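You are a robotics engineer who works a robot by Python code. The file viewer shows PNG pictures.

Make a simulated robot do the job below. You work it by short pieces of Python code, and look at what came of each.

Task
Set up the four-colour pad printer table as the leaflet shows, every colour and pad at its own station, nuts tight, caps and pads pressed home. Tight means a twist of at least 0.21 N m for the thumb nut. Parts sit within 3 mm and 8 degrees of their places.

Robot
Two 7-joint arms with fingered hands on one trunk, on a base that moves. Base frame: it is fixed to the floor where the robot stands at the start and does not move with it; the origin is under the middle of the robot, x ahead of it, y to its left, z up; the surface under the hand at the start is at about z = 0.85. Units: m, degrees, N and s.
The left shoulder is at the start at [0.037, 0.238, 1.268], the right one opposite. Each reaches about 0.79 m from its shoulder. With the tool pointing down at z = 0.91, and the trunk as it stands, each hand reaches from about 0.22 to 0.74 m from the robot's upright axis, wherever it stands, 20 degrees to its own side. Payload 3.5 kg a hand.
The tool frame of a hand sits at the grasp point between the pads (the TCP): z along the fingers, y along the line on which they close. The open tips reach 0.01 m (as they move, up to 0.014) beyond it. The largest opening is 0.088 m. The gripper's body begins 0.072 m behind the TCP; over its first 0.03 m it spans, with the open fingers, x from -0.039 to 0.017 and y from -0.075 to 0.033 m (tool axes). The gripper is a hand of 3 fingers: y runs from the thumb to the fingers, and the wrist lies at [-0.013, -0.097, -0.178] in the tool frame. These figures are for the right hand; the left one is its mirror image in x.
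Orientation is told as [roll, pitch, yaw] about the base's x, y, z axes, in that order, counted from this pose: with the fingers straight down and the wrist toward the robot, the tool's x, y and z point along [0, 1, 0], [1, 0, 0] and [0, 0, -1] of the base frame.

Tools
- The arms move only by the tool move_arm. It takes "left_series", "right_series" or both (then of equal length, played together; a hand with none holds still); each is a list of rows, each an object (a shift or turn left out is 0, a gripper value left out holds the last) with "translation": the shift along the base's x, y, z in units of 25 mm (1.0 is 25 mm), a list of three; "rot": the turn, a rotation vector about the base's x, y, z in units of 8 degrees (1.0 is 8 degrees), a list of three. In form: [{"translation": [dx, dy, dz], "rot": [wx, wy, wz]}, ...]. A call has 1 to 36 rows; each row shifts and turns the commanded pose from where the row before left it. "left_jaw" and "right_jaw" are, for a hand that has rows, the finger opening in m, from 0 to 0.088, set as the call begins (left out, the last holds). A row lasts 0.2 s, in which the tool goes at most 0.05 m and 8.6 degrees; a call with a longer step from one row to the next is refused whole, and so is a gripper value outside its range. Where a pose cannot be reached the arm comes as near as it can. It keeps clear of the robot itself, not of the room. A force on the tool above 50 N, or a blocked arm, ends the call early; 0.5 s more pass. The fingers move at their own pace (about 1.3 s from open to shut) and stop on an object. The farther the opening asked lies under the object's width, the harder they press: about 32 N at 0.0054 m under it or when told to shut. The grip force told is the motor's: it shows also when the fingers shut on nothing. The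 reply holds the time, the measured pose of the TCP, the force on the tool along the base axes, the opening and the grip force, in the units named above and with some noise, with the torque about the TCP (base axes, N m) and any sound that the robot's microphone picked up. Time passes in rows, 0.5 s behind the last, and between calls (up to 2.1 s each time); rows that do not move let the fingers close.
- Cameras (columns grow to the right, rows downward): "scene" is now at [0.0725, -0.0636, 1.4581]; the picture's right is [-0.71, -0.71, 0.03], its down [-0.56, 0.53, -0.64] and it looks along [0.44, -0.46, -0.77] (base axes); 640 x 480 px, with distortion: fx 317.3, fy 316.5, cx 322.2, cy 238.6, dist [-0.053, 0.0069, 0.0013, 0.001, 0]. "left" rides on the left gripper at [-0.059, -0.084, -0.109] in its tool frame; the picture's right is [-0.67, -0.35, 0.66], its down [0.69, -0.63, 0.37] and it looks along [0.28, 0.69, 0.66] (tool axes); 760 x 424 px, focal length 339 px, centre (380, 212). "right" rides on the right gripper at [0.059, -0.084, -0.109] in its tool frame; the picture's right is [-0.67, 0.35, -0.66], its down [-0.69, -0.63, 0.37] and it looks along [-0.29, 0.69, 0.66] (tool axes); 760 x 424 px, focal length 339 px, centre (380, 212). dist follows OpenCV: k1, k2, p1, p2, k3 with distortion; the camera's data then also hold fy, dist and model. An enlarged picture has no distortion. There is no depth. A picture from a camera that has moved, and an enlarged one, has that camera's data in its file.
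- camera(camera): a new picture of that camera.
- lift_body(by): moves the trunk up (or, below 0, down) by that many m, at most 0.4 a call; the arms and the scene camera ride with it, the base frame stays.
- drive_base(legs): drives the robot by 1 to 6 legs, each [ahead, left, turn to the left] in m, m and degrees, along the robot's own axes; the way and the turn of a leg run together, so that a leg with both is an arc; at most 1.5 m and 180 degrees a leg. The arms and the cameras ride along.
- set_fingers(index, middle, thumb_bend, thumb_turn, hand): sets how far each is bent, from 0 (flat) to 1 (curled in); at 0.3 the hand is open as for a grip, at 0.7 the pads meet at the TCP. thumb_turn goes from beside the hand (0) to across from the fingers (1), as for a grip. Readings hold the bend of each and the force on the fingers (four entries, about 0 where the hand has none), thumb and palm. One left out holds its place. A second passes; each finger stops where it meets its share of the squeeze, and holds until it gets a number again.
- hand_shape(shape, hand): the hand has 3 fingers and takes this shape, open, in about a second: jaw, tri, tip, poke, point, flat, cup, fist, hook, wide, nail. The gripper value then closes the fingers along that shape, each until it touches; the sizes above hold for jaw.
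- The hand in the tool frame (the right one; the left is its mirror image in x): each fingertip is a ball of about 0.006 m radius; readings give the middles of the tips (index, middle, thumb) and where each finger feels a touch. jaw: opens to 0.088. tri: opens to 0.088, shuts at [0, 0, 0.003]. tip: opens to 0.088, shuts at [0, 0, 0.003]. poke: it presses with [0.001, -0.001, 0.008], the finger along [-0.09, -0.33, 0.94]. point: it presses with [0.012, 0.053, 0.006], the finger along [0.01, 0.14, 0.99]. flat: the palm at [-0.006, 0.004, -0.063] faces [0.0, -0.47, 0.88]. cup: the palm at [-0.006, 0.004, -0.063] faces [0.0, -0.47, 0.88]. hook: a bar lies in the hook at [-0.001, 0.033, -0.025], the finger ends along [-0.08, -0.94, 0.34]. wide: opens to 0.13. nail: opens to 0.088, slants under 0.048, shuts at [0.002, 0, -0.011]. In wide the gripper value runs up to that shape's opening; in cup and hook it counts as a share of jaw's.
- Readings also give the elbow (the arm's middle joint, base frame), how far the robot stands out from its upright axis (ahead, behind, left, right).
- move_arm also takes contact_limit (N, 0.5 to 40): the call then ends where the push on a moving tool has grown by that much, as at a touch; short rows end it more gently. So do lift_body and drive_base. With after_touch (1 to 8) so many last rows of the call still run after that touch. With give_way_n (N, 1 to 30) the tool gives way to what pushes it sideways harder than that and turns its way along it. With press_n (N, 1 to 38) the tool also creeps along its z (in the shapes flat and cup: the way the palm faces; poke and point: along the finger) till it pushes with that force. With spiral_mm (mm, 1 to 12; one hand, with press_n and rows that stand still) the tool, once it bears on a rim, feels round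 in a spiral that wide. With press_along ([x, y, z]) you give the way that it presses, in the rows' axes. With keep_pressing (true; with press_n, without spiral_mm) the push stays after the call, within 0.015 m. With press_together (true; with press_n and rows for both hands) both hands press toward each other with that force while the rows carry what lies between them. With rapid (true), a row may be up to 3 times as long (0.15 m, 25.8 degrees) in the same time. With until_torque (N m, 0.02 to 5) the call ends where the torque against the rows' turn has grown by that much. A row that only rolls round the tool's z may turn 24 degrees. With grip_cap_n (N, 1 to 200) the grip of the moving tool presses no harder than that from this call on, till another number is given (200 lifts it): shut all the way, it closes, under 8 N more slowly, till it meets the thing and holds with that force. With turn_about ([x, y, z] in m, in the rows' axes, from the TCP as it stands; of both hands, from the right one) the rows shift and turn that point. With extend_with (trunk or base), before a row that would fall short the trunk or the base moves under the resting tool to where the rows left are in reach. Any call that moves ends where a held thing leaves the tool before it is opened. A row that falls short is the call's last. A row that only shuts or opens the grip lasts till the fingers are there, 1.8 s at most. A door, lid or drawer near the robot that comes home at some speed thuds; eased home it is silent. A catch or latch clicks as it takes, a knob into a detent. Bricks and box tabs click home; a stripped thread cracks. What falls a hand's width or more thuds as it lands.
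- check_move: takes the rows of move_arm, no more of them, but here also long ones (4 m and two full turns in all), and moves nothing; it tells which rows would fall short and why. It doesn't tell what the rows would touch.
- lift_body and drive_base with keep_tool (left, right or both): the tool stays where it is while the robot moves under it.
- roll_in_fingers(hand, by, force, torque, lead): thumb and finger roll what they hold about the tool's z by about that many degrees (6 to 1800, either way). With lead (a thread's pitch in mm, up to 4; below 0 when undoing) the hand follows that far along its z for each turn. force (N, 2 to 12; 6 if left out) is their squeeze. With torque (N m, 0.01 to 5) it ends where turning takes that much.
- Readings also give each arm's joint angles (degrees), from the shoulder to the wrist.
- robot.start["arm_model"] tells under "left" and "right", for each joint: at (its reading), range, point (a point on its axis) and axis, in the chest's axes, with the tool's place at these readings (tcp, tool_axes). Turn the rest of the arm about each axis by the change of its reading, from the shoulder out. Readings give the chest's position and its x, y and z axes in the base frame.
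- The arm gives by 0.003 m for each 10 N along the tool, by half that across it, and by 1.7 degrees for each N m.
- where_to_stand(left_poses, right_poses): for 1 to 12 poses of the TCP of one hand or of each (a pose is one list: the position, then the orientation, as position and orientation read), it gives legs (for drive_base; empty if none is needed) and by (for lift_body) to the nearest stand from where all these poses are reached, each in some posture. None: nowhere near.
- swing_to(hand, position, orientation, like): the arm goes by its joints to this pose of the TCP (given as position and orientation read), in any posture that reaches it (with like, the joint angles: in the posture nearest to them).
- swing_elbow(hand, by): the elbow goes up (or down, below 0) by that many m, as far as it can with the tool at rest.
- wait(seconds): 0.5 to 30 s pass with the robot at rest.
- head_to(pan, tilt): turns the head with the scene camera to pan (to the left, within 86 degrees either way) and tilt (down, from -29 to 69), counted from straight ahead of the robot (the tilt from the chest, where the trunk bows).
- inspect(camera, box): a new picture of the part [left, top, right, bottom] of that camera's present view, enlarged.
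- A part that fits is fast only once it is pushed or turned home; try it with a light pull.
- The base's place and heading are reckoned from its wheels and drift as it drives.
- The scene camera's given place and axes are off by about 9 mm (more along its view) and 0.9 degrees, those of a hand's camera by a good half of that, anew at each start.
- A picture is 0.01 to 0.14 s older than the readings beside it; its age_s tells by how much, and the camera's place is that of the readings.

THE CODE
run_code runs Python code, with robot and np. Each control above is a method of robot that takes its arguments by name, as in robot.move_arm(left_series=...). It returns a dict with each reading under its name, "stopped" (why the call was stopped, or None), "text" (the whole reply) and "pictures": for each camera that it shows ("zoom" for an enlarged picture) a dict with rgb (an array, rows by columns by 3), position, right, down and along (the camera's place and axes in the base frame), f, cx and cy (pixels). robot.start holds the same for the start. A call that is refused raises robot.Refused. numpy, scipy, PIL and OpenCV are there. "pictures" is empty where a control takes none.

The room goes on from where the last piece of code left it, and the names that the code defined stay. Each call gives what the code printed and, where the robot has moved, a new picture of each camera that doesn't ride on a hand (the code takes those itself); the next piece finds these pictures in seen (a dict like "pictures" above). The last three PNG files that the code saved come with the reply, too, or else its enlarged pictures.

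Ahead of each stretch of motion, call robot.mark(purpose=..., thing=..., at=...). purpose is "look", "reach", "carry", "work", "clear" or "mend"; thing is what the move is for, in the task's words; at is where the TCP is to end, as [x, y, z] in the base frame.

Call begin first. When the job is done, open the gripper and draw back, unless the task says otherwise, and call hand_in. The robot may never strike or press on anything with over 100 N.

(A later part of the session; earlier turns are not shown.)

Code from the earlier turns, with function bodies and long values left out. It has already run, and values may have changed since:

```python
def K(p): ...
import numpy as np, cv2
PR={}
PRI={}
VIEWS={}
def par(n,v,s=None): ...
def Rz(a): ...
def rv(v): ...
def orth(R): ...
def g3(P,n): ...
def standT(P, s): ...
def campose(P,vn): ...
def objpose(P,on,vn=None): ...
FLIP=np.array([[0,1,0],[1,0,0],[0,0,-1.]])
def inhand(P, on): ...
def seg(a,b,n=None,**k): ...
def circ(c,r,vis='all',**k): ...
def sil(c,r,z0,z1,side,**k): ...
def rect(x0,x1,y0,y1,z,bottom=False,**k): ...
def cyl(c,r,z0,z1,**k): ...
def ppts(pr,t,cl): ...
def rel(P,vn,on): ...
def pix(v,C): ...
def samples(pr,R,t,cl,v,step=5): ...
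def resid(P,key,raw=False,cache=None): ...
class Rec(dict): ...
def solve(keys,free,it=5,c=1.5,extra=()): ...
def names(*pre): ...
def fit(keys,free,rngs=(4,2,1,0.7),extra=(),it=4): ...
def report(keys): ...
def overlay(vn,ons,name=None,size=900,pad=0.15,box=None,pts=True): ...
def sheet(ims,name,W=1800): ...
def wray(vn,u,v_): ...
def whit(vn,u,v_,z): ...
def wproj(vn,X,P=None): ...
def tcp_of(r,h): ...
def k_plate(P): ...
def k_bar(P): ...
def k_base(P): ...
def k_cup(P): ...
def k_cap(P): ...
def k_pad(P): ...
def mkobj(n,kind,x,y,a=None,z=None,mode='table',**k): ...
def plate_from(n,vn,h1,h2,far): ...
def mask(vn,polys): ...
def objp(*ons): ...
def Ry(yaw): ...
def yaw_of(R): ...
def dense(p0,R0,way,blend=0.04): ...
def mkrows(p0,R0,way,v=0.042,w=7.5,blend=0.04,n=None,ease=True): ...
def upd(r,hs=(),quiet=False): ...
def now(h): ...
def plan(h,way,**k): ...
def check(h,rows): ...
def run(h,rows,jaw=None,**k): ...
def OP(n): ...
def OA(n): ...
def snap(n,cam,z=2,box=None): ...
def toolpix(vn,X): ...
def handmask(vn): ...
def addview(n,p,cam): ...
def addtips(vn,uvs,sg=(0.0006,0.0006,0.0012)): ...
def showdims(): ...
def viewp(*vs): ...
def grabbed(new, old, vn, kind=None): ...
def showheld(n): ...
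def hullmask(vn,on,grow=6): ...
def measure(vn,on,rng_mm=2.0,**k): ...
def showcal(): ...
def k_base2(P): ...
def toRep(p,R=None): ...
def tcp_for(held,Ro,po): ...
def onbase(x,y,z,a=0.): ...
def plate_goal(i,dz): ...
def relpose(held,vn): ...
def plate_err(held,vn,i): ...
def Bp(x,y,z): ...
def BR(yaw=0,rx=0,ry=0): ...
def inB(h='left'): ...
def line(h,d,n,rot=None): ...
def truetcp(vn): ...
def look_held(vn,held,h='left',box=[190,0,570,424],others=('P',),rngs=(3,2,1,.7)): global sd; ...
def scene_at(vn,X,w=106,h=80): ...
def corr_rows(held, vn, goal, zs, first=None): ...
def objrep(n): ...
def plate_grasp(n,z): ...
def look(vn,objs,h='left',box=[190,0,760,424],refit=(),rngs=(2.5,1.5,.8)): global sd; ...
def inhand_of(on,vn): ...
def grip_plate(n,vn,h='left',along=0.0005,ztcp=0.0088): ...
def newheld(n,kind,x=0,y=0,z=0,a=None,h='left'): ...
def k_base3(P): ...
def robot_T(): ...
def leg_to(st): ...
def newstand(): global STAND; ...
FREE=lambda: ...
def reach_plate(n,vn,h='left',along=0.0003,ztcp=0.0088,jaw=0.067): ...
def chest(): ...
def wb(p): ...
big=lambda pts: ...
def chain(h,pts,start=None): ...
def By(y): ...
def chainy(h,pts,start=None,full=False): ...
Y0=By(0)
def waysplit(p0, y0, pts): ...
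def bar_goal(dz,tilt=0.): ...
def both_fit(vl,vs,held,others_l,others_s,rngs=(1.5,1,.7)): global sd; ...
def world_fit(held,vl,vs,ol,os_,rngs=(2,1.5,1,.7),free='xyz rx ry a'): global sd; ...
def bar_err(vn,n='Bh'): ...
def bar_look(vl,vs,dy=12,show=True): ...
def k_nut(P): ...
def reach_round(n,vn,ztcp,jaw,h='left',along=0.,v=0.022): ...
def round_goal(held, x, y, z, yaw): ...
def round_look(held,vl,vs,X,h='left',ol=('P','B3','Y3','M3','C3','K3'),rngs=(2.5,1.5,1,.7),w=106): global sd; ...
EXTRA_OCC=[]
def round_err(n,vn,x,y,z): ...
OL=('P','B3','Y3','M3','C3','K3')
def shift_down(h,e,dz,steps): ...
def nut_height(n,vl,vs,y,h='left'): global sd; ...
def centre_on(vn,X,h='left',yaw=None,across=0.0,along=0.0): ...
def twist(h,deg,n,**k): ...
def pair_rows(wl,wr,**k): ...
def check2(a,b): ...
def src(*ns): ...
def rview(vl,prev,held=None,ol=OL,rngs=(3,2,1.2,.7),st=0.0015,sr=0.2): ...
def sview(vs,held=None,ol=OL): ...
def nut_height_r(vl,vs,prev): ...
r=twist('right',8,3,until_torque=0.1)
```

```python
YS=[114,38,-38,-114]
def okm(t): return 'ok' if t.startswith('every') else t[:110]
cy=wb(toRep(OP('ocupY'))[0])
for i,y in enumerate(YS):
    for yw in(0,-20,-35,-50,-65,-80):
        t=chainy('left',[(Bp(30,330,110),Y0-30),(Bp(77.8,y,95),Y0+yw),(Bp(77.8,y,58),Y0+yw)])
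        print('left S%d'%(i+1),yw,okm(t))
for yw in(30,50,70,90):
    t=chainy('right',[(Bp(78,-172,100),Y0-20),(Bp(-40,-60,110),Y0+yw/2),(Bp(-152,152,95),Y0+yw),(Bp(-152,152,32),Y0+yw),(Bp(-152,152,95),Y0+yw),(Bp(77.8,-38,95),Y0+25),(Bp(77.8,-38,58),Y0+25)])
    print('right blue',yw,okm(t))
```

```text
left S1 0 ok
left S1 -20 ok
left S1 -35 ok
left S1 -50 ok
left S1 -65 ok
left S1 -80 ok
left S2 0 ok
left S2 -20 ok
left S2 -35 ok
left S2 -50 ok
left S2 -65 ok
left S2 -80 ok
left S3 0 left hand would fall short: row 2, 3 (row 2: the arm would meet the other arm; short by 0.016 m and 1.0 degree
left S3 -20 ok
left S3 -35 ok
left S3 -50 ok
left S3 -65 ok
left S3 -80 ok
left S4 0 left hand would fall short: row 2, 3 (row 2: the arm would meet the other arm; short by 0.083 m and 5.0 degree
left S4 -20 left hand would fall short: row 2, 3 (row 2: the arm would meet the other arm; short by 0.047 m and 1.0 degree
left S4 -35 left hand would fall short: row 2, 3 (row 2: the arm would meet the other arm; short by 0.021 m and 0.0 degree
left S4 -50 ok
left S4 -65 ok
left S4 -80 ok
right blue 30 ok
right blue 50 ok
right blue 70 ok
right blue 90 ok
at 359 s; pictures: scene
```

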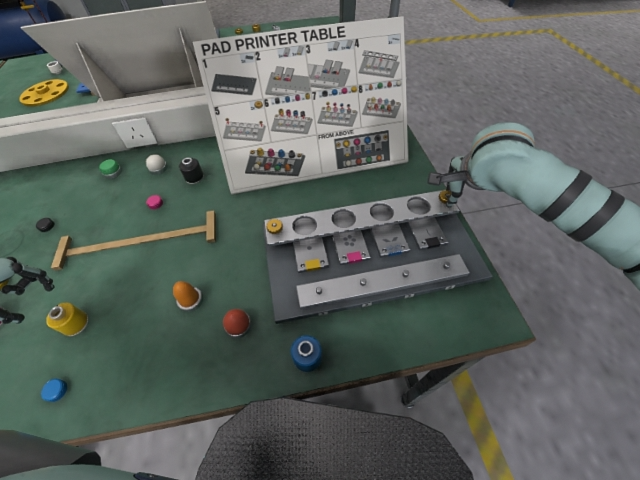

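```python
bc=wb(toRep(OP('ocupC'))[0])
p0,R0_=now('right')
robot.mark(purpose='clear',thing='second thumb nut',at=[float(x) for x in p0+[0,0,.045]])
run('right',[{}],jaw=0.045)
robot.mark(purpose='reach',thing='blue ink cup',at=[float(x) for x in Bp(bc[0],bc[1],32)])
rows=plan('right',[(Bp(76,-172,102),Y0-18),(Bp(-50,-20,112),Y0+20),(Bp(bc[0],bc[1],92),Y0+50)],v=0.044,w=8.2,blend=0.03)
check('right',rows)
run('right',rows,jaw=0.07,grip_cap_n=15)
upd(robot.hand_shape(shape='jaw',hand='right'),['right']);print(inB('right'))
snap('R9','right',2)
overlay('R9',['ocupC','opadR2','opadO','ocupY','ocapC','P'],'a.png',1500,box=(0,0,1520,848))
```

```text
t 360.8 stopped None ['left_mean force: [0.14, 0.3, 0.16]', 'right_mean force: [-2.91, -2.09, 0.73]', "right joints allow a turn about the tool's z of: [70.0, -120.0]"] chest [-0.0262, -0.5086, 1.1847]
  right [0.2999, -1.0119, 0.907] [-0.1, 0.1, -43.7] F [-0.3, -0.7, 0.8] T [-0.01, 0.03, -0.01] w 0.0442 grip 0.1 
    q [57.0, 43.4, -49.8, 94.9, 61.7, -90.4, 85.3] elbow [-0.0659, -0.9911, 1.0655] 
    tips [[0.0004, 0.0286, 0.0037], [-0.0066, -0.0023, -0.0409], [0.0008, -0.03, 0.0018]] [0.0, 0.0, 0.0, 0.0, 0.1, 0.0]
12 rows: every row is in reach
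t 363.7 stopped None ["right joints allow a turn about the tool's z of: [50.0, -300.0]"] chest [-0.0243, -0.5074, 1.1845]
  right [0.2031, -0.6198, 0.9423] [0.1, 0.1, 29.0] F [-0.4, 0.9, 0.1] T [0.0, 0.04, 0.0] w 0.0679 grip 0.0 
    q [61.2, 24.4, -67.5, 135.5, 71.5, -98.4, 71.4] elbow [0.017, -0.9314, 1.0347] 
    tips [[0.0002, 0.0408, 0.0039], [-0.0069, -0.003, -0.0402], [-0.0006, -0.0419, 0.0021]] [0.0, 0.0, 0.0, 0.0, 0.0, 0.1]
t 364.6 stopped None [] chest [-0.0244, -0.5076, 1.1845]
  right [0.2032, -0.6202, 0.9424] [0.2, 0.0, 28.9] F [0.0, 0.5, -0.3] T [-0.03, -0.02, -0.01] w 0.0849 grip 0.1 
    q [61.2, 24.5, -67.4, 135.5, 71.5, -98.3, 71.3] elbow [0.0163, -0.9326, 1.036] 
    tips [[0.0047, 0.0491, 0.0026], [-0.0101, 0.0455, 0.003], [-0.0002, -0.049, 0.0008]] [0.0, 0.1, 0.0, 0.0, 0.0, 0.0]
(array([-150.6,  156.3,   92.3]), array([ 0.1,  0. , 49.9]))
at 365 s; pictures: scene, a.png
```

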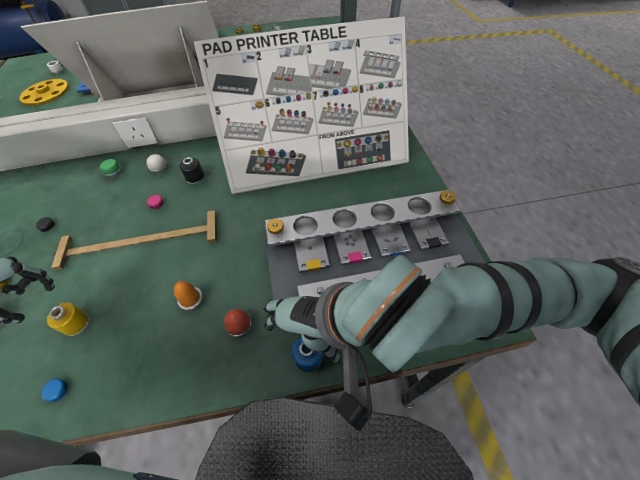

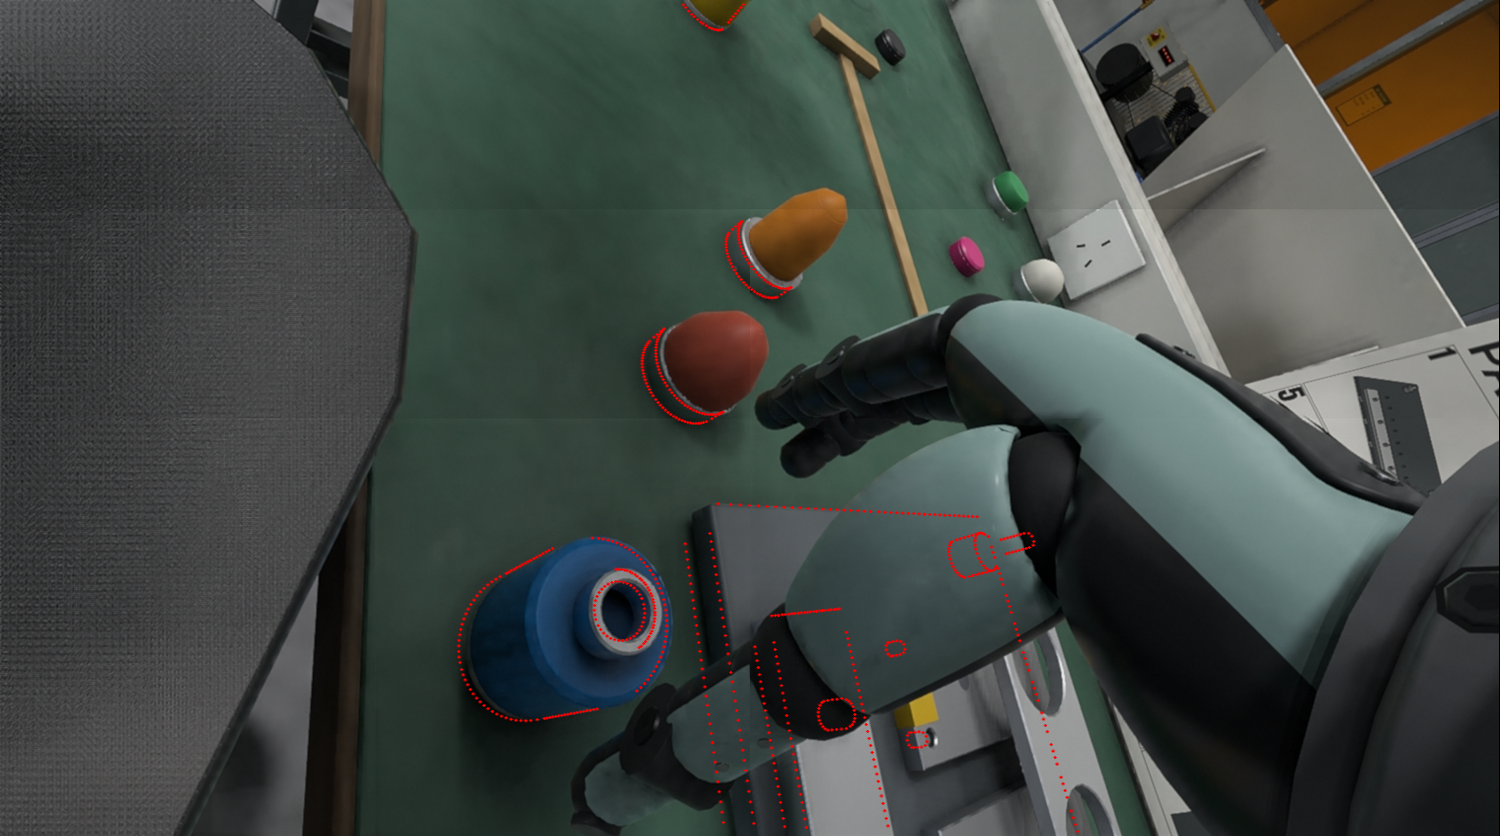

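```python
def vprior(vl,st=0.002,sr=0.2):
    for i in range(3): PRI[vl+'.t%d'%i]=(0,st);PRI[vl+'.r%d'%i]=(0,np.radians(sr))
vprior('R9')
ks=[('R9',o) for o in('ocupC','opadR2','opadO')]
fit(ks,viewp('R9'),rngs=(4,3,2,1.2,.7));report(ks);print(g3(PR,'R9.t')*1e3,np.degrees(g3(PR,'R9.r')))
fit(ks[:1],objp('ocupC'),rngs=(1.5,1,.7));report(ks[:1]);inhand_of('ocupC','R9')
reach_round('ocupC','R9',0.032,0.064,h='right',along=-0.0015,v=0.024)
snap('R10','right',2,[0,0,570,424]);vprior('R10')
for k_ in viewp('R10'): PR[k_]=PR[k_.replace('R10','R9')]
ks=[('R10',o) for o in('ocupC','opadR2','opadO')]
fit(ks,viewp('R10'),rngs=(3,2,1.2,.7));report(ks);inhand_of('ocupC','R10')
overlay('R10',['ocupC','opadR2','opadO'],'a.png',1100,box=(0,0,1140,848))
```

```text
('R9', 'ocupC') 139 med 0.11 mm; ('R9', 'opadR2') 29 med 0.06 mm; ('R9', 'opadO') 24 med 0.05 mm; 
[-1.503  -0.0361 -0.5126] [ 0.0415 -0.0488  0.0001]
('R9', 'ocupC') 139 med 0.11 mm; 
ocupC in hand frame (across, along, up) mm [ -3.3  -2.7 -91.6] angles [ -0.2  -0.1 -28.8]
t 365.9 stopped None ["right joints allow a turn about the tool's z of: [60.0, -290.0]"] chest [-0.0245, -0.5075, 1.1845]
  right [0.1998, -0.6232, 0.8822] [0.2, 0.0, 29.0] F [-0.1, -0.1, -0.4] T [-0.02, -0.03, 0.04] w 0.0654 grip 0.1 
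    q [52.4, 25.8, -72.9, 131.3, 58.8, -90.0, 62.3] elbow [-0.0164, -0.9222, 0.9991] 
    tips [[0.005, 0.0363, 0.004], [-0.0092, 0.0365, 0.0029], [-0.0003, -0.0386, 0.0032]] [0.0, 0.0, 0.0, 0.1, 0.0, 0.0]
(array([-152.3,  152.4,   31. ]), array([ 0.1,  0.1, 50. ]))
('R10', 'ocupC') 77 med 0.12 mm; ('R10', 'opadR2') 37 med 0.07 mm; ('R10', 'opadO') 24 med 0.05 mm; 
ocupC in hand frame (across, along, up) mm [  0.6  -1.5 -30.9] angles [ -0.1  -0.1 -28.9]
at 366 s; pictures: scene, a.png
```

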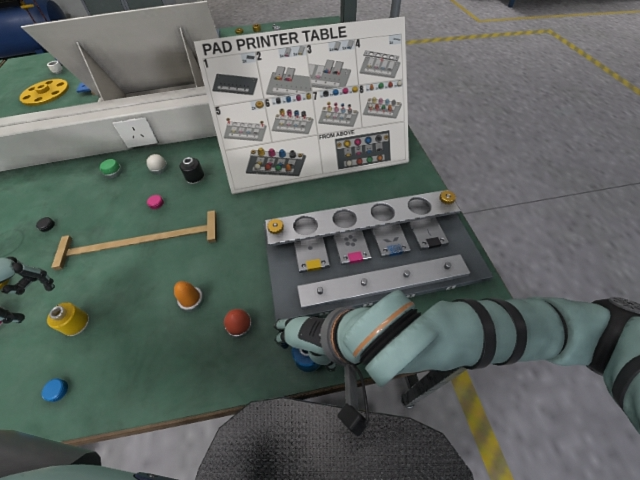

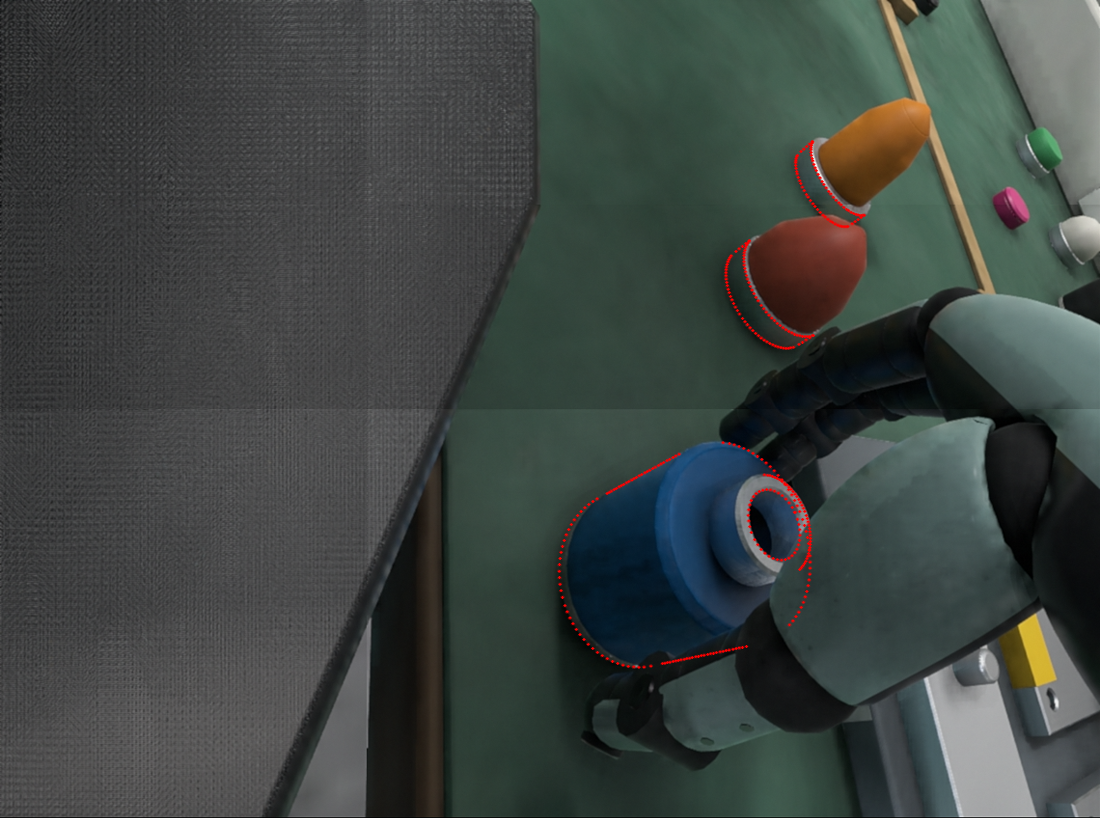

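```python
def hole(i):
    Rb,pb=objpose(PR,'P');Ro,po=objpose(PR,'B3');q=Rb.T@(po+Ro@np.array([0,(1.5-i)*PR['pitch'],PR['bar.T']])-pb);return q
print([np.round(hole(i)*1e3,2) for i in range(4)])
def grip_round(held,kind,on,vprev,vl,h,cap,others,rows=2):
    # close on a standing thing and take its pose in the hand (height and lean fixed by the table)
    run(h,[{}]*rows,jaw=0.0,grip_cap_n=cap)
    snap(vl,h,2,[190,0,760,424] if h=='left' else [0,0,570,424]);vprior(vl,0.0007,0.1)
    for k_ in viewp(vl): PR[k_]=PR[k_.replace(vl,vprev)];PRI[k_]=(PR[k_],PRI[k_][1])
    if others: fit([(vl,o) for o in others],viewp(vl),rngs=(2,1.2,.7))
    fit([(vl,on)],[on+'.x',on+'.y'],rngs=(2.5,1.5,1,.7));report([(vl,on)])
    pt,Rt=truetcp(vl);Ro,po=objpose(PR,on);po,Ro=toRep(po,Ro);U=Rt@FLIP;q=U.T@(po-pt);up=U.T@Ro[:,2]
    newheld(held,kind,q[0],q[1],q[2],h=h);PR[held+'.rx']=-up[1];PR[held+'.ry']=up[0]
    for k_,s_ in(('x',.002),('y',.002),('z',.001),('rx',.03),('ry',.03)): PRI[held+'.'+k_]=(PR[held+'.'+k_],s_)
    print(held,np.round(q*1e3,1))
grip_round('UC','cup','ocupC','R10','R11','right',15,('opadR2','opadO'))
H3=hole(2)
g,R=round_goal('UC',H3[0]+0.003,H3[1],0.049,35)
robot.mark(purpose='carry',thing='blue ink cup to station 3',at=[float(x) for x in g-[0,0,.022]])
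rows=plan('right',[(Bp(-148,150,88),Y0+50),(Bp(0,30,102),Y0+40),(g+[0,0,.016],R),(g,R)],v=0.04,blend=0.03)
check('right',rows);run('right',rows);print(inB('right'))
def hover_look(held,vl,vs,h,prev,X,tgt,ol=None,rngs=(5,3,2,1.2,.7),w=106):
    ol=OL if ol is None else ol
    snap(vl,h,2,[190,0,760,424] if h=='left' else [0,0,570,424]);VIEWS[vl]['held']=[held]
    fit([(vl,held)],objp(held),rngs=(2.5,1.5,1,.7));showheld(held)
    rview(vl,prev,held,ol=ol,rngs=rngs,st=0.002)
    e1=round_err(held,vl,*tgt)
    scene_at(vs,X,w,w*.75);VIEWS[vs]['tcp'][h]=truetcp(vl);sview(vs,held,ol)
    n=world_fit(held,vl,vs,ol,ol,rngs=(2,1.5,1,.7));e2=round_err(n,vl,*tgt)
    sheet([overlay(vl,[n]+list(ol),None,1000,box=(0,0,1140,848)),overlay(vs,[n]+list(ol),None,780,box=(0,0,640,480))],'a.png')
    return e1,e2
e1,e2=hover_look('UC','R12','S29','right','R5',Bp(70,-38,65),H3)
```

```text
[array([ 77.07, 114.33,  41.35]), array([76.75, 38.37, 41.35]), array([ 76.44, -37.6 ,  41.35]), array([  76.13, -113.56,   41.35])]
t 367.6 stopped None ['left_mean force: [-0.17, -0.02, 0.1]', 'right_mean force: [-0.09, 0.26, 0.0]', 'right_touch: [[0.0035, 0.0183, 0.0026], [-0.0089, 0.0181, 0.003], [-0.0009, -0.0243, 0.0037]]', "right joints allow a turn about the tool's z of: [60.0, -290.0]"] chest [-0.0245, -0.5075, 1.1845]
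  right [0.1998, -0.6231, 0.8824] [0.2, -0.1, 28.8] F [0.2, 0.1, -0.4] T [0.04, -0.01, 0.02] w 0.0359 grip 14.8 
    q [52.3, 25.8, -72.9, 131.4, 58.8, -90.0, 62.4] elbow [-0.0164, -0.9222, 0.9991] 
    tips [[0.0046, 0.022, 0.0026], [-0.0097, 0.0231, 0.0028], [-0.0004, -0.0282, 0.0037]] [8.6, 5.6, 0.0, 0.1, 14.0, 0.1]
('R11', 'ocupC') 59 med 0.10 mm; 
UC [ -1.9  -1.9 -31. ]
11 rows: every row is in reach
t 370.2 stopped None ['right_touch: [[0.0044, 0.0188, 0.002], [-0.0091, 0.0194, 0.0043], [-0.0012, -0.0246, 0.0028]]', "right joints allow a turn about the tool's z of: [100.0, -90.0]"] chest [-0.0265, -0.509, 1.1846]
  right [0.3504, -0.8814, 0.9307] [0.3, -0.2, 14.0] F [1.0, -0.5, -1.4] T [0.02, -0.02, -0.03] w 0.0352 grip 14.9 
    q [62.1, 36.5, -50.1, 92.2, 84.6, -74.0, 24.2] elbow [-0.0225, -0.9788, 1.0713] 
    tips [[0.0047, 0.022, 0.0025], [-0.0106, 0.0232, 0.0042], [-0.0004, -0.0282, 0.0037]] [8.7, 5.5, 0.0, 0.0, 13.9, 0.0]
(array([ 79.5, -34.7,  80.3]), array([ 0.1, -0.1, 35. ]))
UC xyz mm [ -2.35  -2.12 -31.05] rx,ry,a [ 0.1 -0.   0. ] sd [0.0, 0.0, 0.0]
('R12', 'B3') 180 med 0.13 mm; ('R12', 'Y3') 109 med 0.11 mm; ('R12', 'M3') 127 med 0.30 mm; ('R12', 'C3') 85 med 0.28 mm; 
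 view corr [-1.7921  0.3969 -1.381 ] [-0.0869 -0.0259  0.1022] true tcp [ 77.1 -34.8  79.7]
  offset mm [-0.13 -0.21  7.34] lean [ 0.2 -0.3]
('R12', 'UCw') 73 med 0.07 mm; ('S29', 'UCw') 128 med 0.12 mm; 
 view corr [-1.9615  0.2335 -1.4397] [-0.1095  0.0123  0.0893] sd mm [np.float64(0.48), np.float64(0.31), np.float64(0.62)]
  offset mm [ 0.08 -0.08  6.93] lean [ 0.3 -0.1]
at 370 s; pictures: scene, a.png
```

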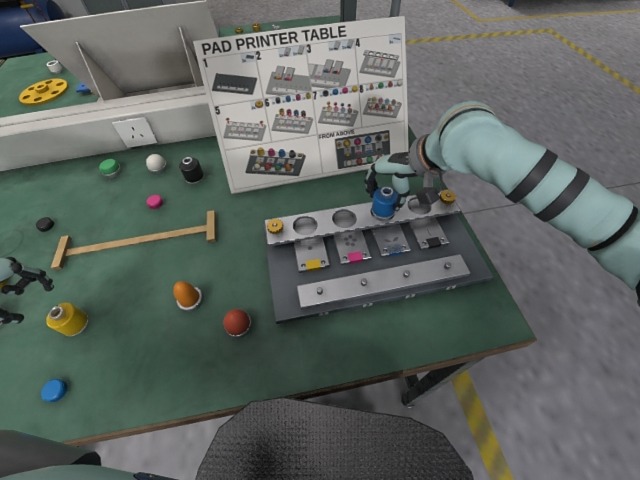

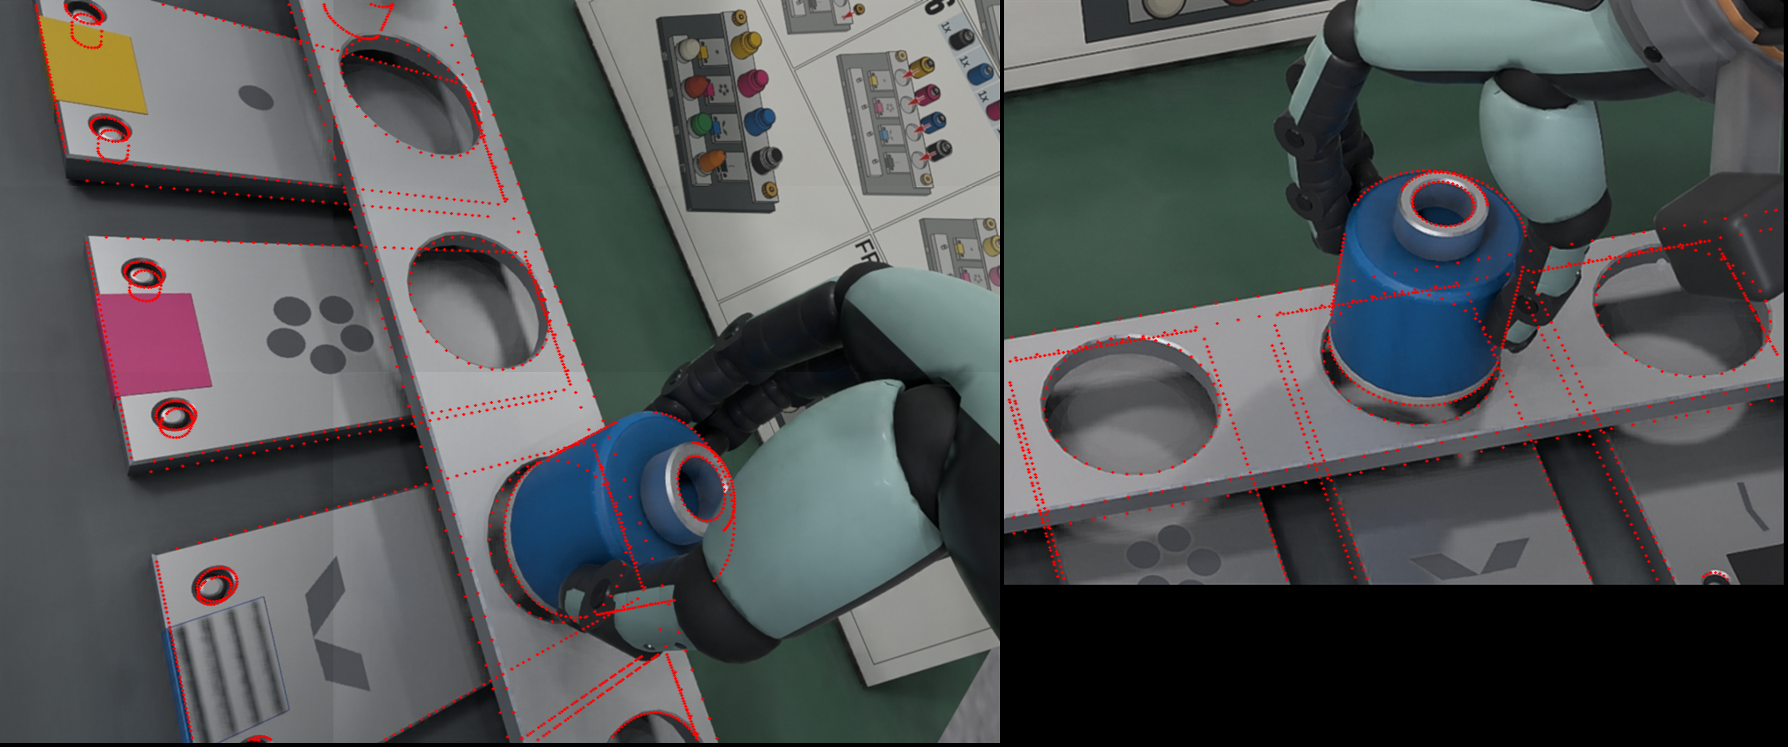

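```python
z0=inB('right')[0][2]
run('right',shift_down('right',(e1+e2)/2,0.003,[0.003,0.004,0.005,0.004,0.003,0.002]),contact_limit=4)
print(inB('right'),z0)
e1,e2=hover_look('UC','R13','S30','right','R12',Bp(70,-38,55),np.r_[H3[:2],0.0264],rngs=(2,1.2,.7))
```

```text
t 372.4 stopped stopped in row 7 (right hand): the force on the tool changed by as much as was asked; the commanded pose now lies on the row's line, as far along as the tool got ['right_touch: [[0.0039, 0.0193, 0.0033], [-0.0094, 0.0191, 0.004], [-0.0013, -0.0244, 0.0027]]', "right joints allow a turn about the tool's z of: [100.0, -90.0]", "stopped in row 7 (right hand): the force on the tool changed by as much as was asked; the commanded pose now lies on the row's line, as far along as the tool got"] chest [-0.0265, -0.5089, 1.1846]
  right [0.3497, -0.8814, 0.9086] [0.3, -0.2, 14.0] F [0.6, 1.3, 0.0] T [-0.01, 0.01, 0.02] w 0.0351 grip 15.0 
    q [60.1, 35.6, -50.7, 91.0, 82.2, -71.7, 22.4] elbow [-0.0277, -0.9712, 1.0626] 
    tips [[0.0047, 0.022, 0.0025], [-0.0106, 0.0232, 0.0042], [-0.0004, -0.0282, 0.0037]] [8.8, 5.8, 0.0, 0.0, 14.1, 0.0]
(array([ 79.8, -34.8,  59.5]), array([ 0. , -0.1, 35. ])) 80.3
UC xyz mm [ -1.95  -1.86 -31.09] rx,ry,a [ 0.5  -0.33  0.  ] sd [0.0, 0.0, 0.0]
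('R13', 'B3') 167 med 0.11 mm; ('R13', 'Y3') 60 med 0.17 mm; ('R13', 'M3') 129 med 0.15 mm; ('R13', 'C3') 84 med 0.18 mm; 
 view corr [-2.4386  0.8455 -1.3684] [-0.0078  0.0239  0.0602] true tcp [ 77.1 -35.   58.5]
  offset mm [0.16 0.05 0.97] lean [-0.1 -0.7]
('R13', 'UCw') 57 med 0.17 mm; ('S30', 'UCw') 95 med 0.15 mm; 
 view corr [-2.4557  0.9004 -1.404 ] [0.0005 0.0362 0.0471] sd mm [np.float64(0.61), np.float64(0.38), np.float64(0.66)]
  offset mm [ 1.08 -0.17  0.08] lean [ 0.  -0.4]
at 372 s; pictures: scene, a.png
```

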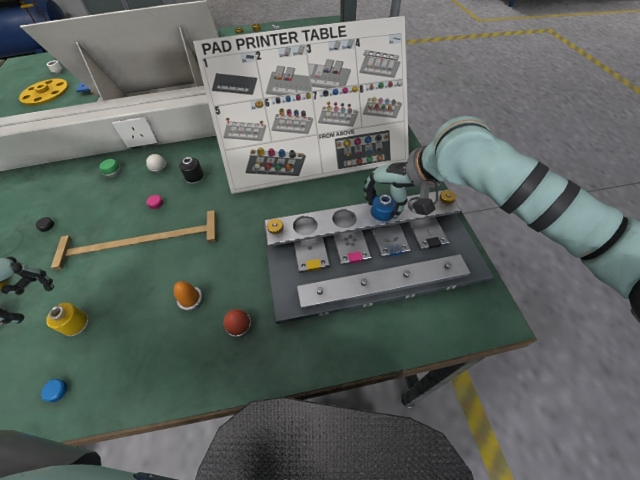

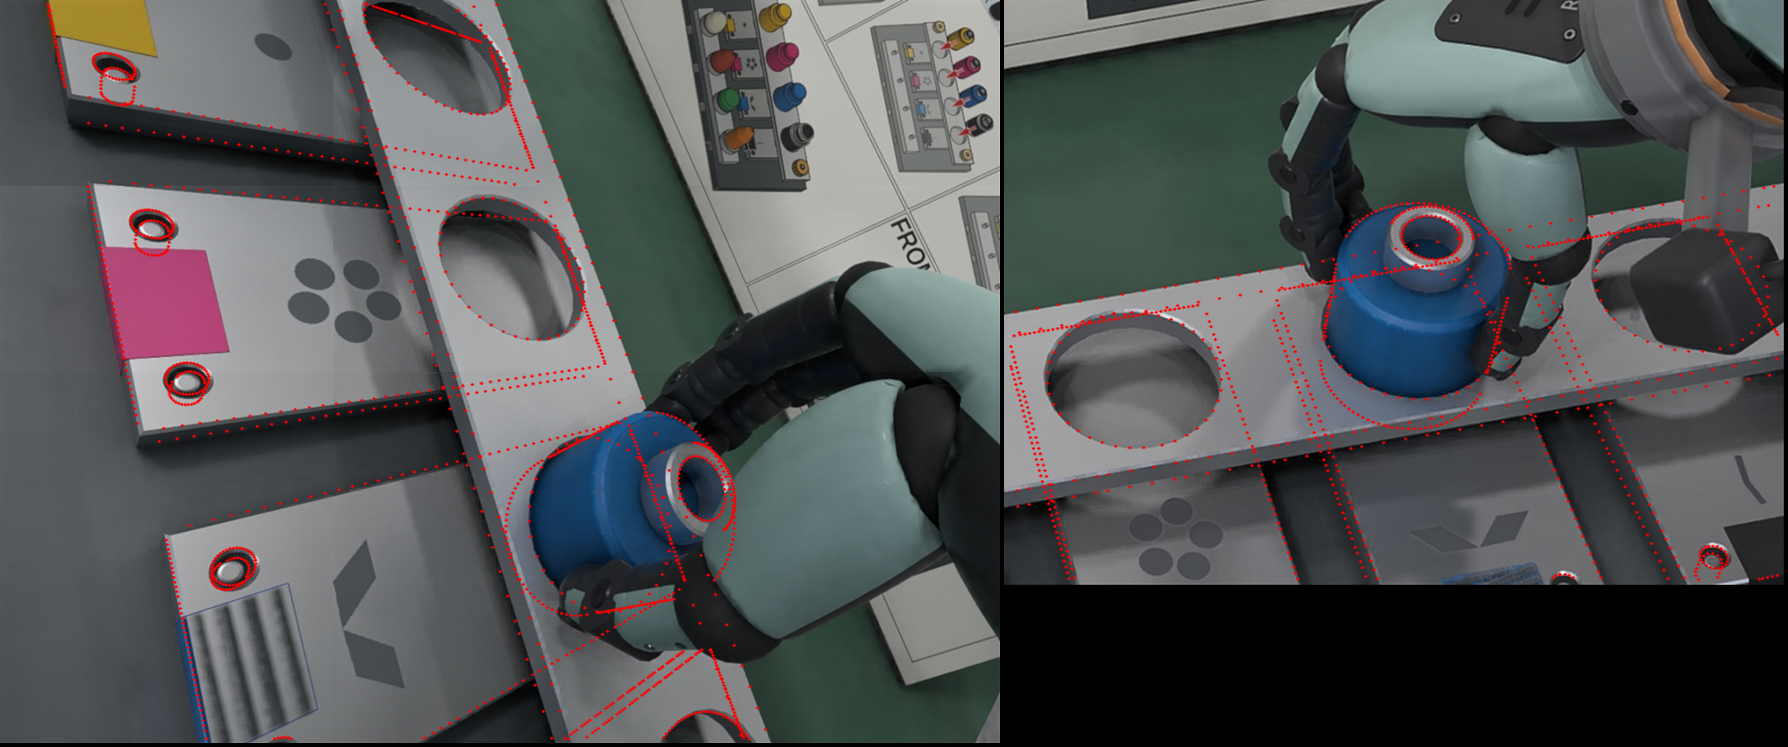

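```python
def placed(n,kind,x,y,z):
    mkobj(n,kind,*onbase(x,y,0)[1][:2],None,z)
placed('UC3','cup',H3[0],H3[1],0.0264);EXTRA_OCC.append('UC3') if 'UC3' not in EXTRA_OCC else None
WAITR=(Bp(-70,-300,135),Y0+25)
robot.mark(purpose='clear',thing='blue ink cup',at=[float(x) for x in WAITR[0]])
run('right',[{}],jaw=0.064)
cy=toRep(OP('ocupY'))[0]
robot.mark(purpose='reach',thing='yellow ink cup (left hand); right hand draws back from the blue cup',at=[float(cy[0]),float(cy[1]),float(PR['zt']+.031)])
upd(robot.hand_shape(shape='jaw',hand='left'),['left'])
def tview(vl,h,objs,prev=None,refit=(),rngs=(4,2.5,1.5,.8),box=None,st=0.0015):
    snap(vl,h,2,box if box else ([190,0,760,424] if h=='left' else [0,0,570,424]));vprior(vl,st,0.15)
    if prev:
        for k_ in viewp(vl): PR[k_]=PR[k_.replace(vl,prev)];PRI[k_]=(PR[k_],PRI[k_][1])
    ks=[(vl,o) for o in objs];fit(ks,viewp(vl),rngs=rngs)
    for o in refit: fit([(vl,o)],[o+'.x',o+'.y'],rngs=(1.5,1,.7))
    report(ks);print(' view corr',g3(PR,vl+'.t')*1e3,np.degrees(g3(PR,vl+'.r')))
    for o in refit: inhand_of(o,vl)
tview('L46','left',['ocupY','opadO','ocapM','ocupK'],'L45',['ocupY'])
pt,Rt=truetcp('L46');p=toRep(OP('ocupY'))[0];R=Ry(yaw_of(Rt));g=np.r_[(p-R@[0.0015,0,0])[:2],PR['zt']+0.0315]
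pr,Rr=now('right')
b=mkrows(pr,Rr,[(pr+[0,0,.055],Rr),(Bp(20,-170,130),Y0+30),WAITR],v=0.042,blend=0.025)
a=mkrows(pt,Rt,[(g+[0,0,.025],R),(g,R)],n=len(b),blend=0.01)
check2(a,b);print(np.round(np.cumsum([r['translation'] for r in b],0)*25,1)[:4])
upd(robot.move_arm(left_series=a,right_series=b,left_jaw=0.064),['left','right']);print(inB('left'),inB('right'))
tview('L47','left',['ocupY','opadO','ocapM','ocupK'],'L46',['ocupY'])
overlay('L47',['ocupY','opadO','ocapM','ocupK'],'a.png',1100,box=(0,0,1140,848))
```

```text
t 373.9 stopped None ['left_mean force: [-0.13, 0.09, 0.05]', 'right_mean force: [0.17, 0.01, 0.39]', "right joints allow a turn about the tool's z of: [100.0, -90.0]"] chest [-0.0266, -0.5089, 1.1846]
  right [0.3497, -0.8816, 0.9081] [0.3, -0.2, 14.0] F [1.0, -0.1, -0.3] T [0.02, 0.05, 0.03] w 0.0653 grip 0.2 
    q [60.1, 35.5, -50.7, 90.9, 82.2, -71.7, 22.3] elbow [-0.0277, -0.9712, 1.0626] 
    tips [[0.0047, 0.038, 0.0028], [-0.0099, 0.0377, 0.0048], [0.0003, -0.0387, 0.0032]] [0.1, 0.1, 0.1, 0.0, 0.1, 0.0]
t 374.8 stopped None [] chest [-0.0266, -0.5089, 1.1846]
  left [0.4669, -0.3078, 0.9482] [0.0, 0.2, -56.4] F [0.3, 0.4, -0.5] T [0.01, 0.02, 0.0] w 0.0803 grip 0.0 
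    q [66.8, 139.8, -108.7, 131.0, 142.8, -15.9, -52.7] elbow [0.2433, -0.1105, 1.3262] 
    tips [[-0.0049, 0.0477, 0.0028], [0.0088, 0.0445, 0.004], [-0.0002, -0.05, 0.0006]] [0.0, 0.1, 0.0, 0.1, 0.1, 0.0]
('L46', 'ocupY') 149 med 0.11 mm; ('L46', 'opadO') 47 med 0.08 mm; ('L46', 'ocapM') 19 med 0.29 mm; ('L46', 'ocupK') 50 med 0.29 mm; 
 view corr [-0.548   1.5365 -0.8447] [-0.0218  0.0802  0.0514]
ocupY in hand frame (across, along, up) mm [  3.3  -0.4 -98.2] angles [-0.4 -0.1 56.2]
10 rows: ['every row is in reach']
[[  0.    0.   22.6]
 [-12.  -12.   56.1]
 [-40.8 -40.7  61.3]
 [-69.7 -69.6  65.7]]
t 378.0 stopped None ["left joints allow a turn about the tool's z of: [250.0, -40.0]", "right joints allow a turn about the tool's z of: [110.0, -80.0]"] chest [-0.0273, -0.509, 1.1853]
  left [0.466, -0.3111, 0.8824] [0.1, 0.2, -56.4] F [-0.4, -0.2, 0.2] T [-0.02, 0.02, 0.0] w 0.0657 grip 0.1 
    q [80.2, 130.0, -130.2, 126.0, 139.4, -4.9, -61.4] elbow [0.2875, -0.1053, 1.2878] 
    tips [[-0.0062, 0.0377, 0.0045], [0.0094, 0.0377, 0.003], [0.001, -0.0378, 0.0024]] [0.1, 0.0, 0.0, 0.0, 0.1, 0.0]
  right [0.1145, -1.0741, 0.986] [0.0, -0.3, 4.0] F [0.4, 0.6, -0.3] T [0.01, 0.01, -0.03] w 0.0648 grip 0.1 
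    q [35.4, 80.0, -26.2, 104.1, 114.4, -68.1, -1.1] elbow [-0.2574, -1.0018, 1.1495] 
    tips [[0.0047, 0.038, 0.0028], [-0.0099, 0.0377, 0.0048], [0.0003, -0.0387, 0.0032]] [0.0, 0.0, 0.1, 0.0, 0.0, 0.0]
(array([-18. , 537.7,  32.9]), array([  0.2,   0.3, -35.2])) (array([ -70.2, -298.8,  135.6]), array([-0.1, -0.2, 25. ]))
('L47', 'ocupY') 80 med 0.12 mm; ('L47', 'opadO') 9 med 0.11 mm; ('L47', 'ocapM') 29 med 0.31 mm; ('L47', 'ocupK') 61 med 0.19 mm; 
 view corr [-0.6643  1.7493 -0.7891] [-0.042   0.0838  0.0153]
ocupY in hand frame (across, along, up) mm [  0.3   2.6 -33.1] angles [-0.4 -0.  56.3]
at 378 s; pictures: scene, a.png
```

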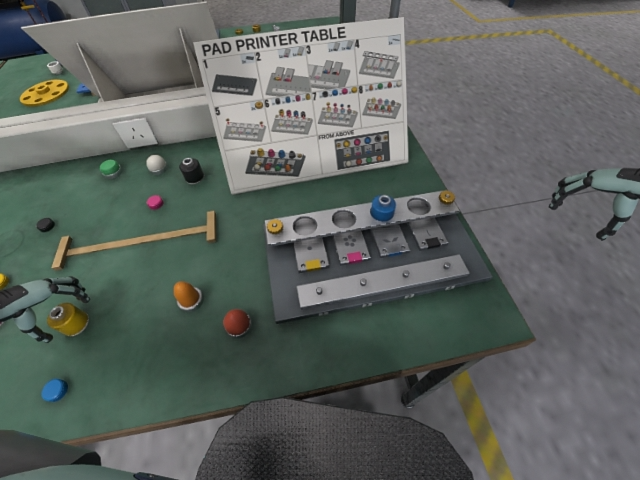

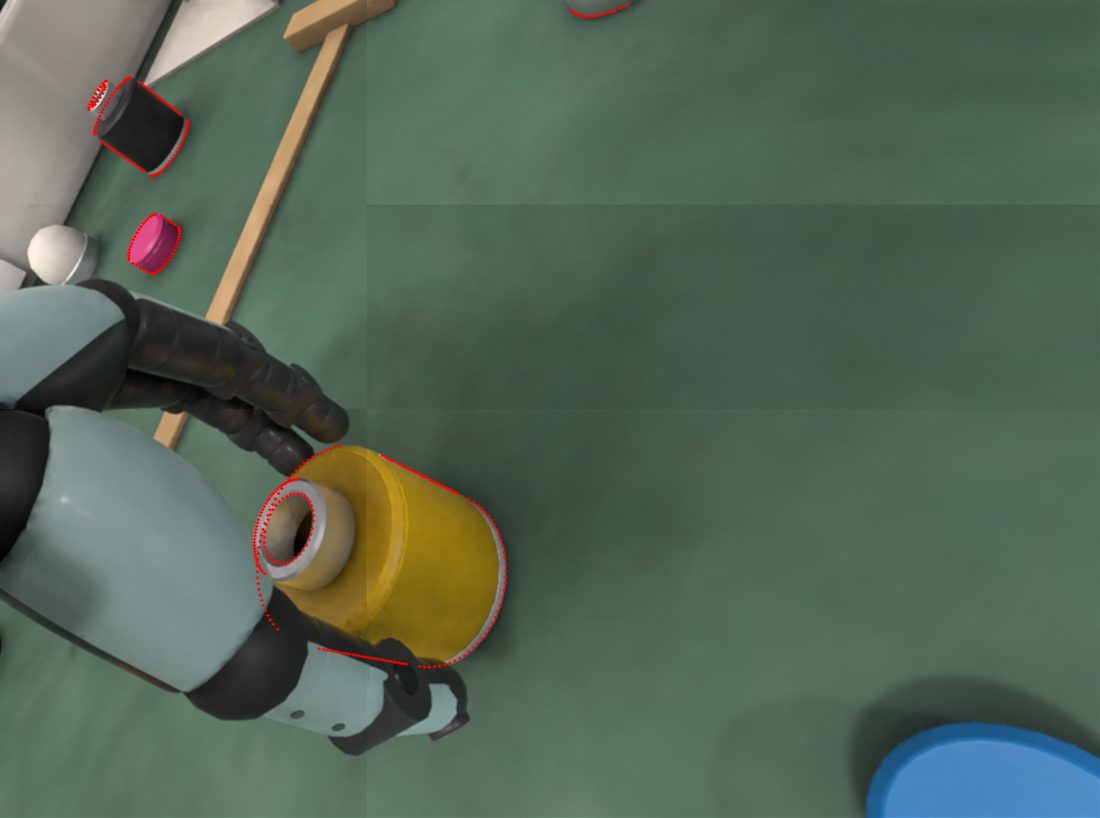

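```python
grip_round('UY','cup','ocupY','L47','L48','left',15,('ocapM','ocupK'))
H1=hole(0)
g,R=round_goal('UY',H1[0],H1[1],0.049,-35)
robot.mark(purpose='carry',thing='yellow ink cup to station 1',at=[float(x) for x in g-[0,0,.022]])
rows=plan('left',[(Bp(-10,530,100),Y0-35),(Bp(45,339,116),Y0-35),(g+[0,0,.028],R),(g,R)],v=0.04,blend=0.03)
check('left',rows);run('left',rows);print(inB('left'))
e1,e2=hover_look('UY','L49','S31','left',None,Bp(70,114,65),H1)
```

```text
t 379.9 stopped None ['left_mean force: [0.06, 0.01, -0.14]', 'left_touch: [[-0.0039, 0.0183, 0.003], [0.0092, 0.0199, 0.0031], [0.0002, -0.0229, 0.0018]]', 'right_mean force: [-0.08, 0.18, 0.21]', "left joints allow a turn about the tool's z of: [250.0, -40.0]"] chest [-0.0271, -0.5089, 1.1853]
  left [0.466, -0.311, 0.8821] [0.1, 0.2, -56.3] F [-0.4, 0.3, -0.8] T [0.02, -0.02, -0.01] w 0.0371 grip 15.0 
    q [80.2, 130.0, -130.3, 126.0, 139.4, -4.9, -61.4] elbow [0.2875, -0.1053, 1.2878] 
    tips [[-0.0048, 0.0219, 0.0035], [0.0091, 0.0241, 0.0026], [0.0008, -0.0281, 0.0014]] [8.5, 4.8, 0.1, 0.1, 13.4, 0.0]
('L48', 'ocupY') 62 med 0.10 mm; 
UY [ -0.4   3.1 -32.8]
15 rows: every row is in reach
t 384.5 stopped None ['left_touch: [[-0.0043, 0.0182, 0.0033], [0.009, 0.0194, 0.003], [0.0013, -0.0245, 0.0027]]', "left joints allow a turn about the tool's z of: [40.0, -60.0]"] chest [-0.0259, -0.5105, 1.1868]
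  left [0.4, -0.7434, 0.9309] [-0.2, -0.4, -56.2] F [0.5, 0.3, 0.6] T [-0.03, 0.0, 0.0] w 0.0355 grip 15.1 
    q [81.8, 57.4, -86.1, 119.7, 63.2, -73.5, 101.1] elbow [0.4722, -0.4032, 1.1918] 
    tips [[-0.0048, 0.0219, 0.0035], [0.0091, 0.0225, 0.0025], [0.0008, -0.0289, 0.0023]] [8.8, 5.8, 0.0, 0.0, 14.3, 0.1]
(array([ 75.3, 111.8,  80.7]), array([  0.1,  -0.4, -35. ]))
UY xyz mm [ -1.28   3.57 -32.75] rx,ry,a [-1.1  -0.14  0.  ] sd [0.0, 0.0, 0.0]
('L49', 'P') 17 med 0.07 mm; ('L49', 'B3') 108 med 0.21 mm; ('L49', 'Y3') 128 med 0.06 mm; ('L49', 'M3') 155 med 0.06 mm; ('L49', 'C3') 147 med 0.13 mm; 
 view corr [ 0.3984  0.4001 -1.8159] [-0.0287  0.1768 -0.0487] true tcp [ 73.3 112.3  81.2]
  offset mm [-2.61  1.5   7.09] lean [0.3 1.2]
('L49', 'UYw') 59 med 0.09 mm; ('S31', 'UYw') 70 med 0.14 mm; 
 view corr [ 0.354   0.4378 -1.9353] [-0.0271  0.1594 -0.0565] sd mm [np.float64(1.12), np.float64(0.63), np.float64(1.8)]
  offset mm [-3.29  1.61  7.8 ] lean [0.2 1.5]
at 384 s; pictures: scene, a.png
```

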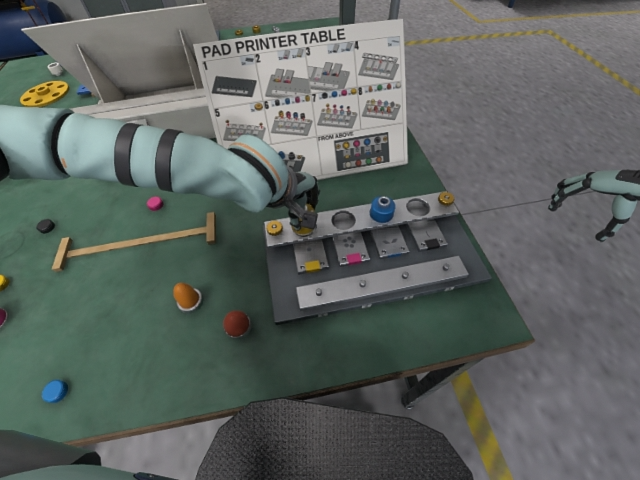

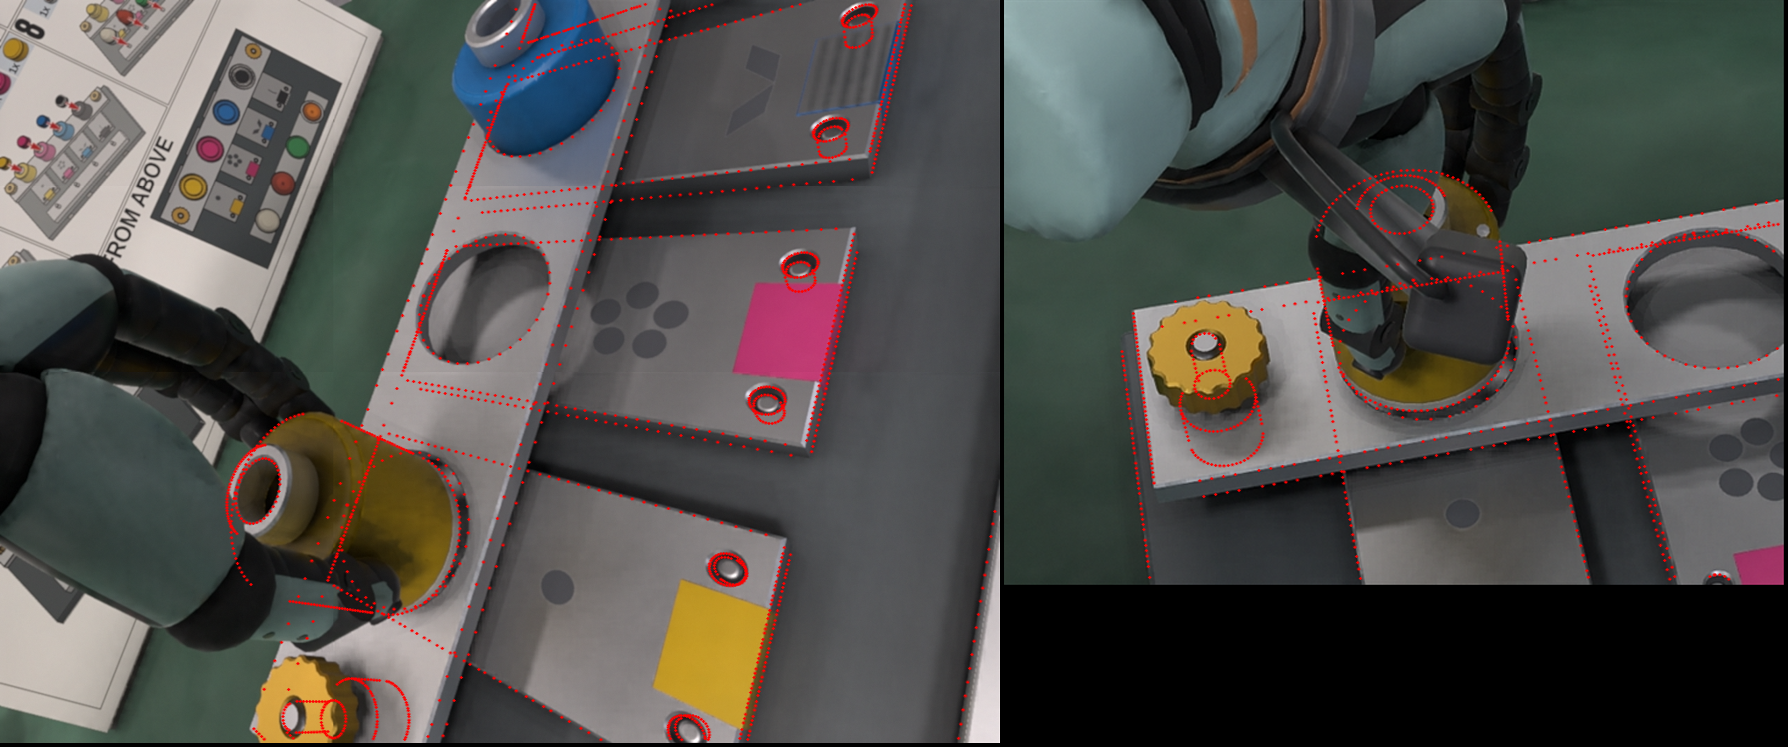

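```python
z0=inB('left')[0]
run('left',shift_down('left',0.75*e1+0.25*e2,0.002,[0.002,0.003,0.004,0.005,0.004,0.003,0.002]),contact_limit=4)
print(inB('left'),z0)
e1,e2=hover_look('UY','L50','S32','left','L49',Bp(70,114,55),np.r_[H1[:2],0.0264],rngs=(2,1.2,.7))
```

```text
t 386.7 stopped stopped in row 8 (left hand): the force on the tool changed by as much as was asked; the commanded pose now lies on the row's line, as far along as the tool got ['left_touch: [[-0.0037, 0.0189, 0.0029], [0.0088, 0.0201, 0.0026], [-0.0005, -0.0238, 0.003]]', "left joints allow a turn about the tool's z of: [40.0, -60.0]", "stopped in row 8 (left hand): the force on the tool changed by as much as was asked; the commanded pose now lies on the row's line, as far along as the tool got"] chest [-0.0263, -0.5117, 1.1843]
  left [0.4008, -0.7463, 0.9099] [-0.1, -0.4, -56.2] F [-0.1, -0.9, -0.1] T [0.01, 0.02, -0.02] w 0.0357 grip 15.4 
    q [80.8, 56.2, -87.7, 118.0, 60.1, -71.8, 101.5] elbow [0.4738, -0.4113, 1.1802] 
    tips [[-0.0048, 0.0219, 0.0035], [0.0091, 0.0225, 0.0025], [0.0, -0.0279, 0.0032]] [9.2, 5.8, 0.0, 0.1, 13.9, 0.0]
(array([ 77.2, 110.4,  60.8]), array([ -0. ,  -0.4, -34.9])) [ 75.3 111.8  80.7]
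UY xyz mm [ -0.57   3.38 -32.86] rx,ry,a [-0.85 -0.71  0.  ] sd [0.0, 0.0, 0.0]
('L50', 'B3') 89 med 0.19 mm; ('L50', 'Y3') 136 med 0.08 mm; ('L50', 'M3') 156 med 0.08 mm; ('L50', 'C3') 89 med 0.11 mm; 
 view corr [ 0.2282  1.0843 -0.6469] [-0.0413  0.2521  0.0091] true tcp [ 76.  111.3  60.2]
  offset mm [ 0.42 -0.02  0.99] lean [-0.1  1.3]
('L50', 'UYw') 32 med 0.24 mm; ('S32', 'UYw') 47 med 0.22 mm; 
 view corr [ 0.2413  1.0645 -0.6518] [-0.0482  0.2454  0.0122] sd mm [np.float64(1.74), np.float64(0.93), np.float64(2.22)]
  offset mm [-1.65  0.25  2.73] lean [-0.   1.4]
at 387 s; pictures: scene, a.png
```

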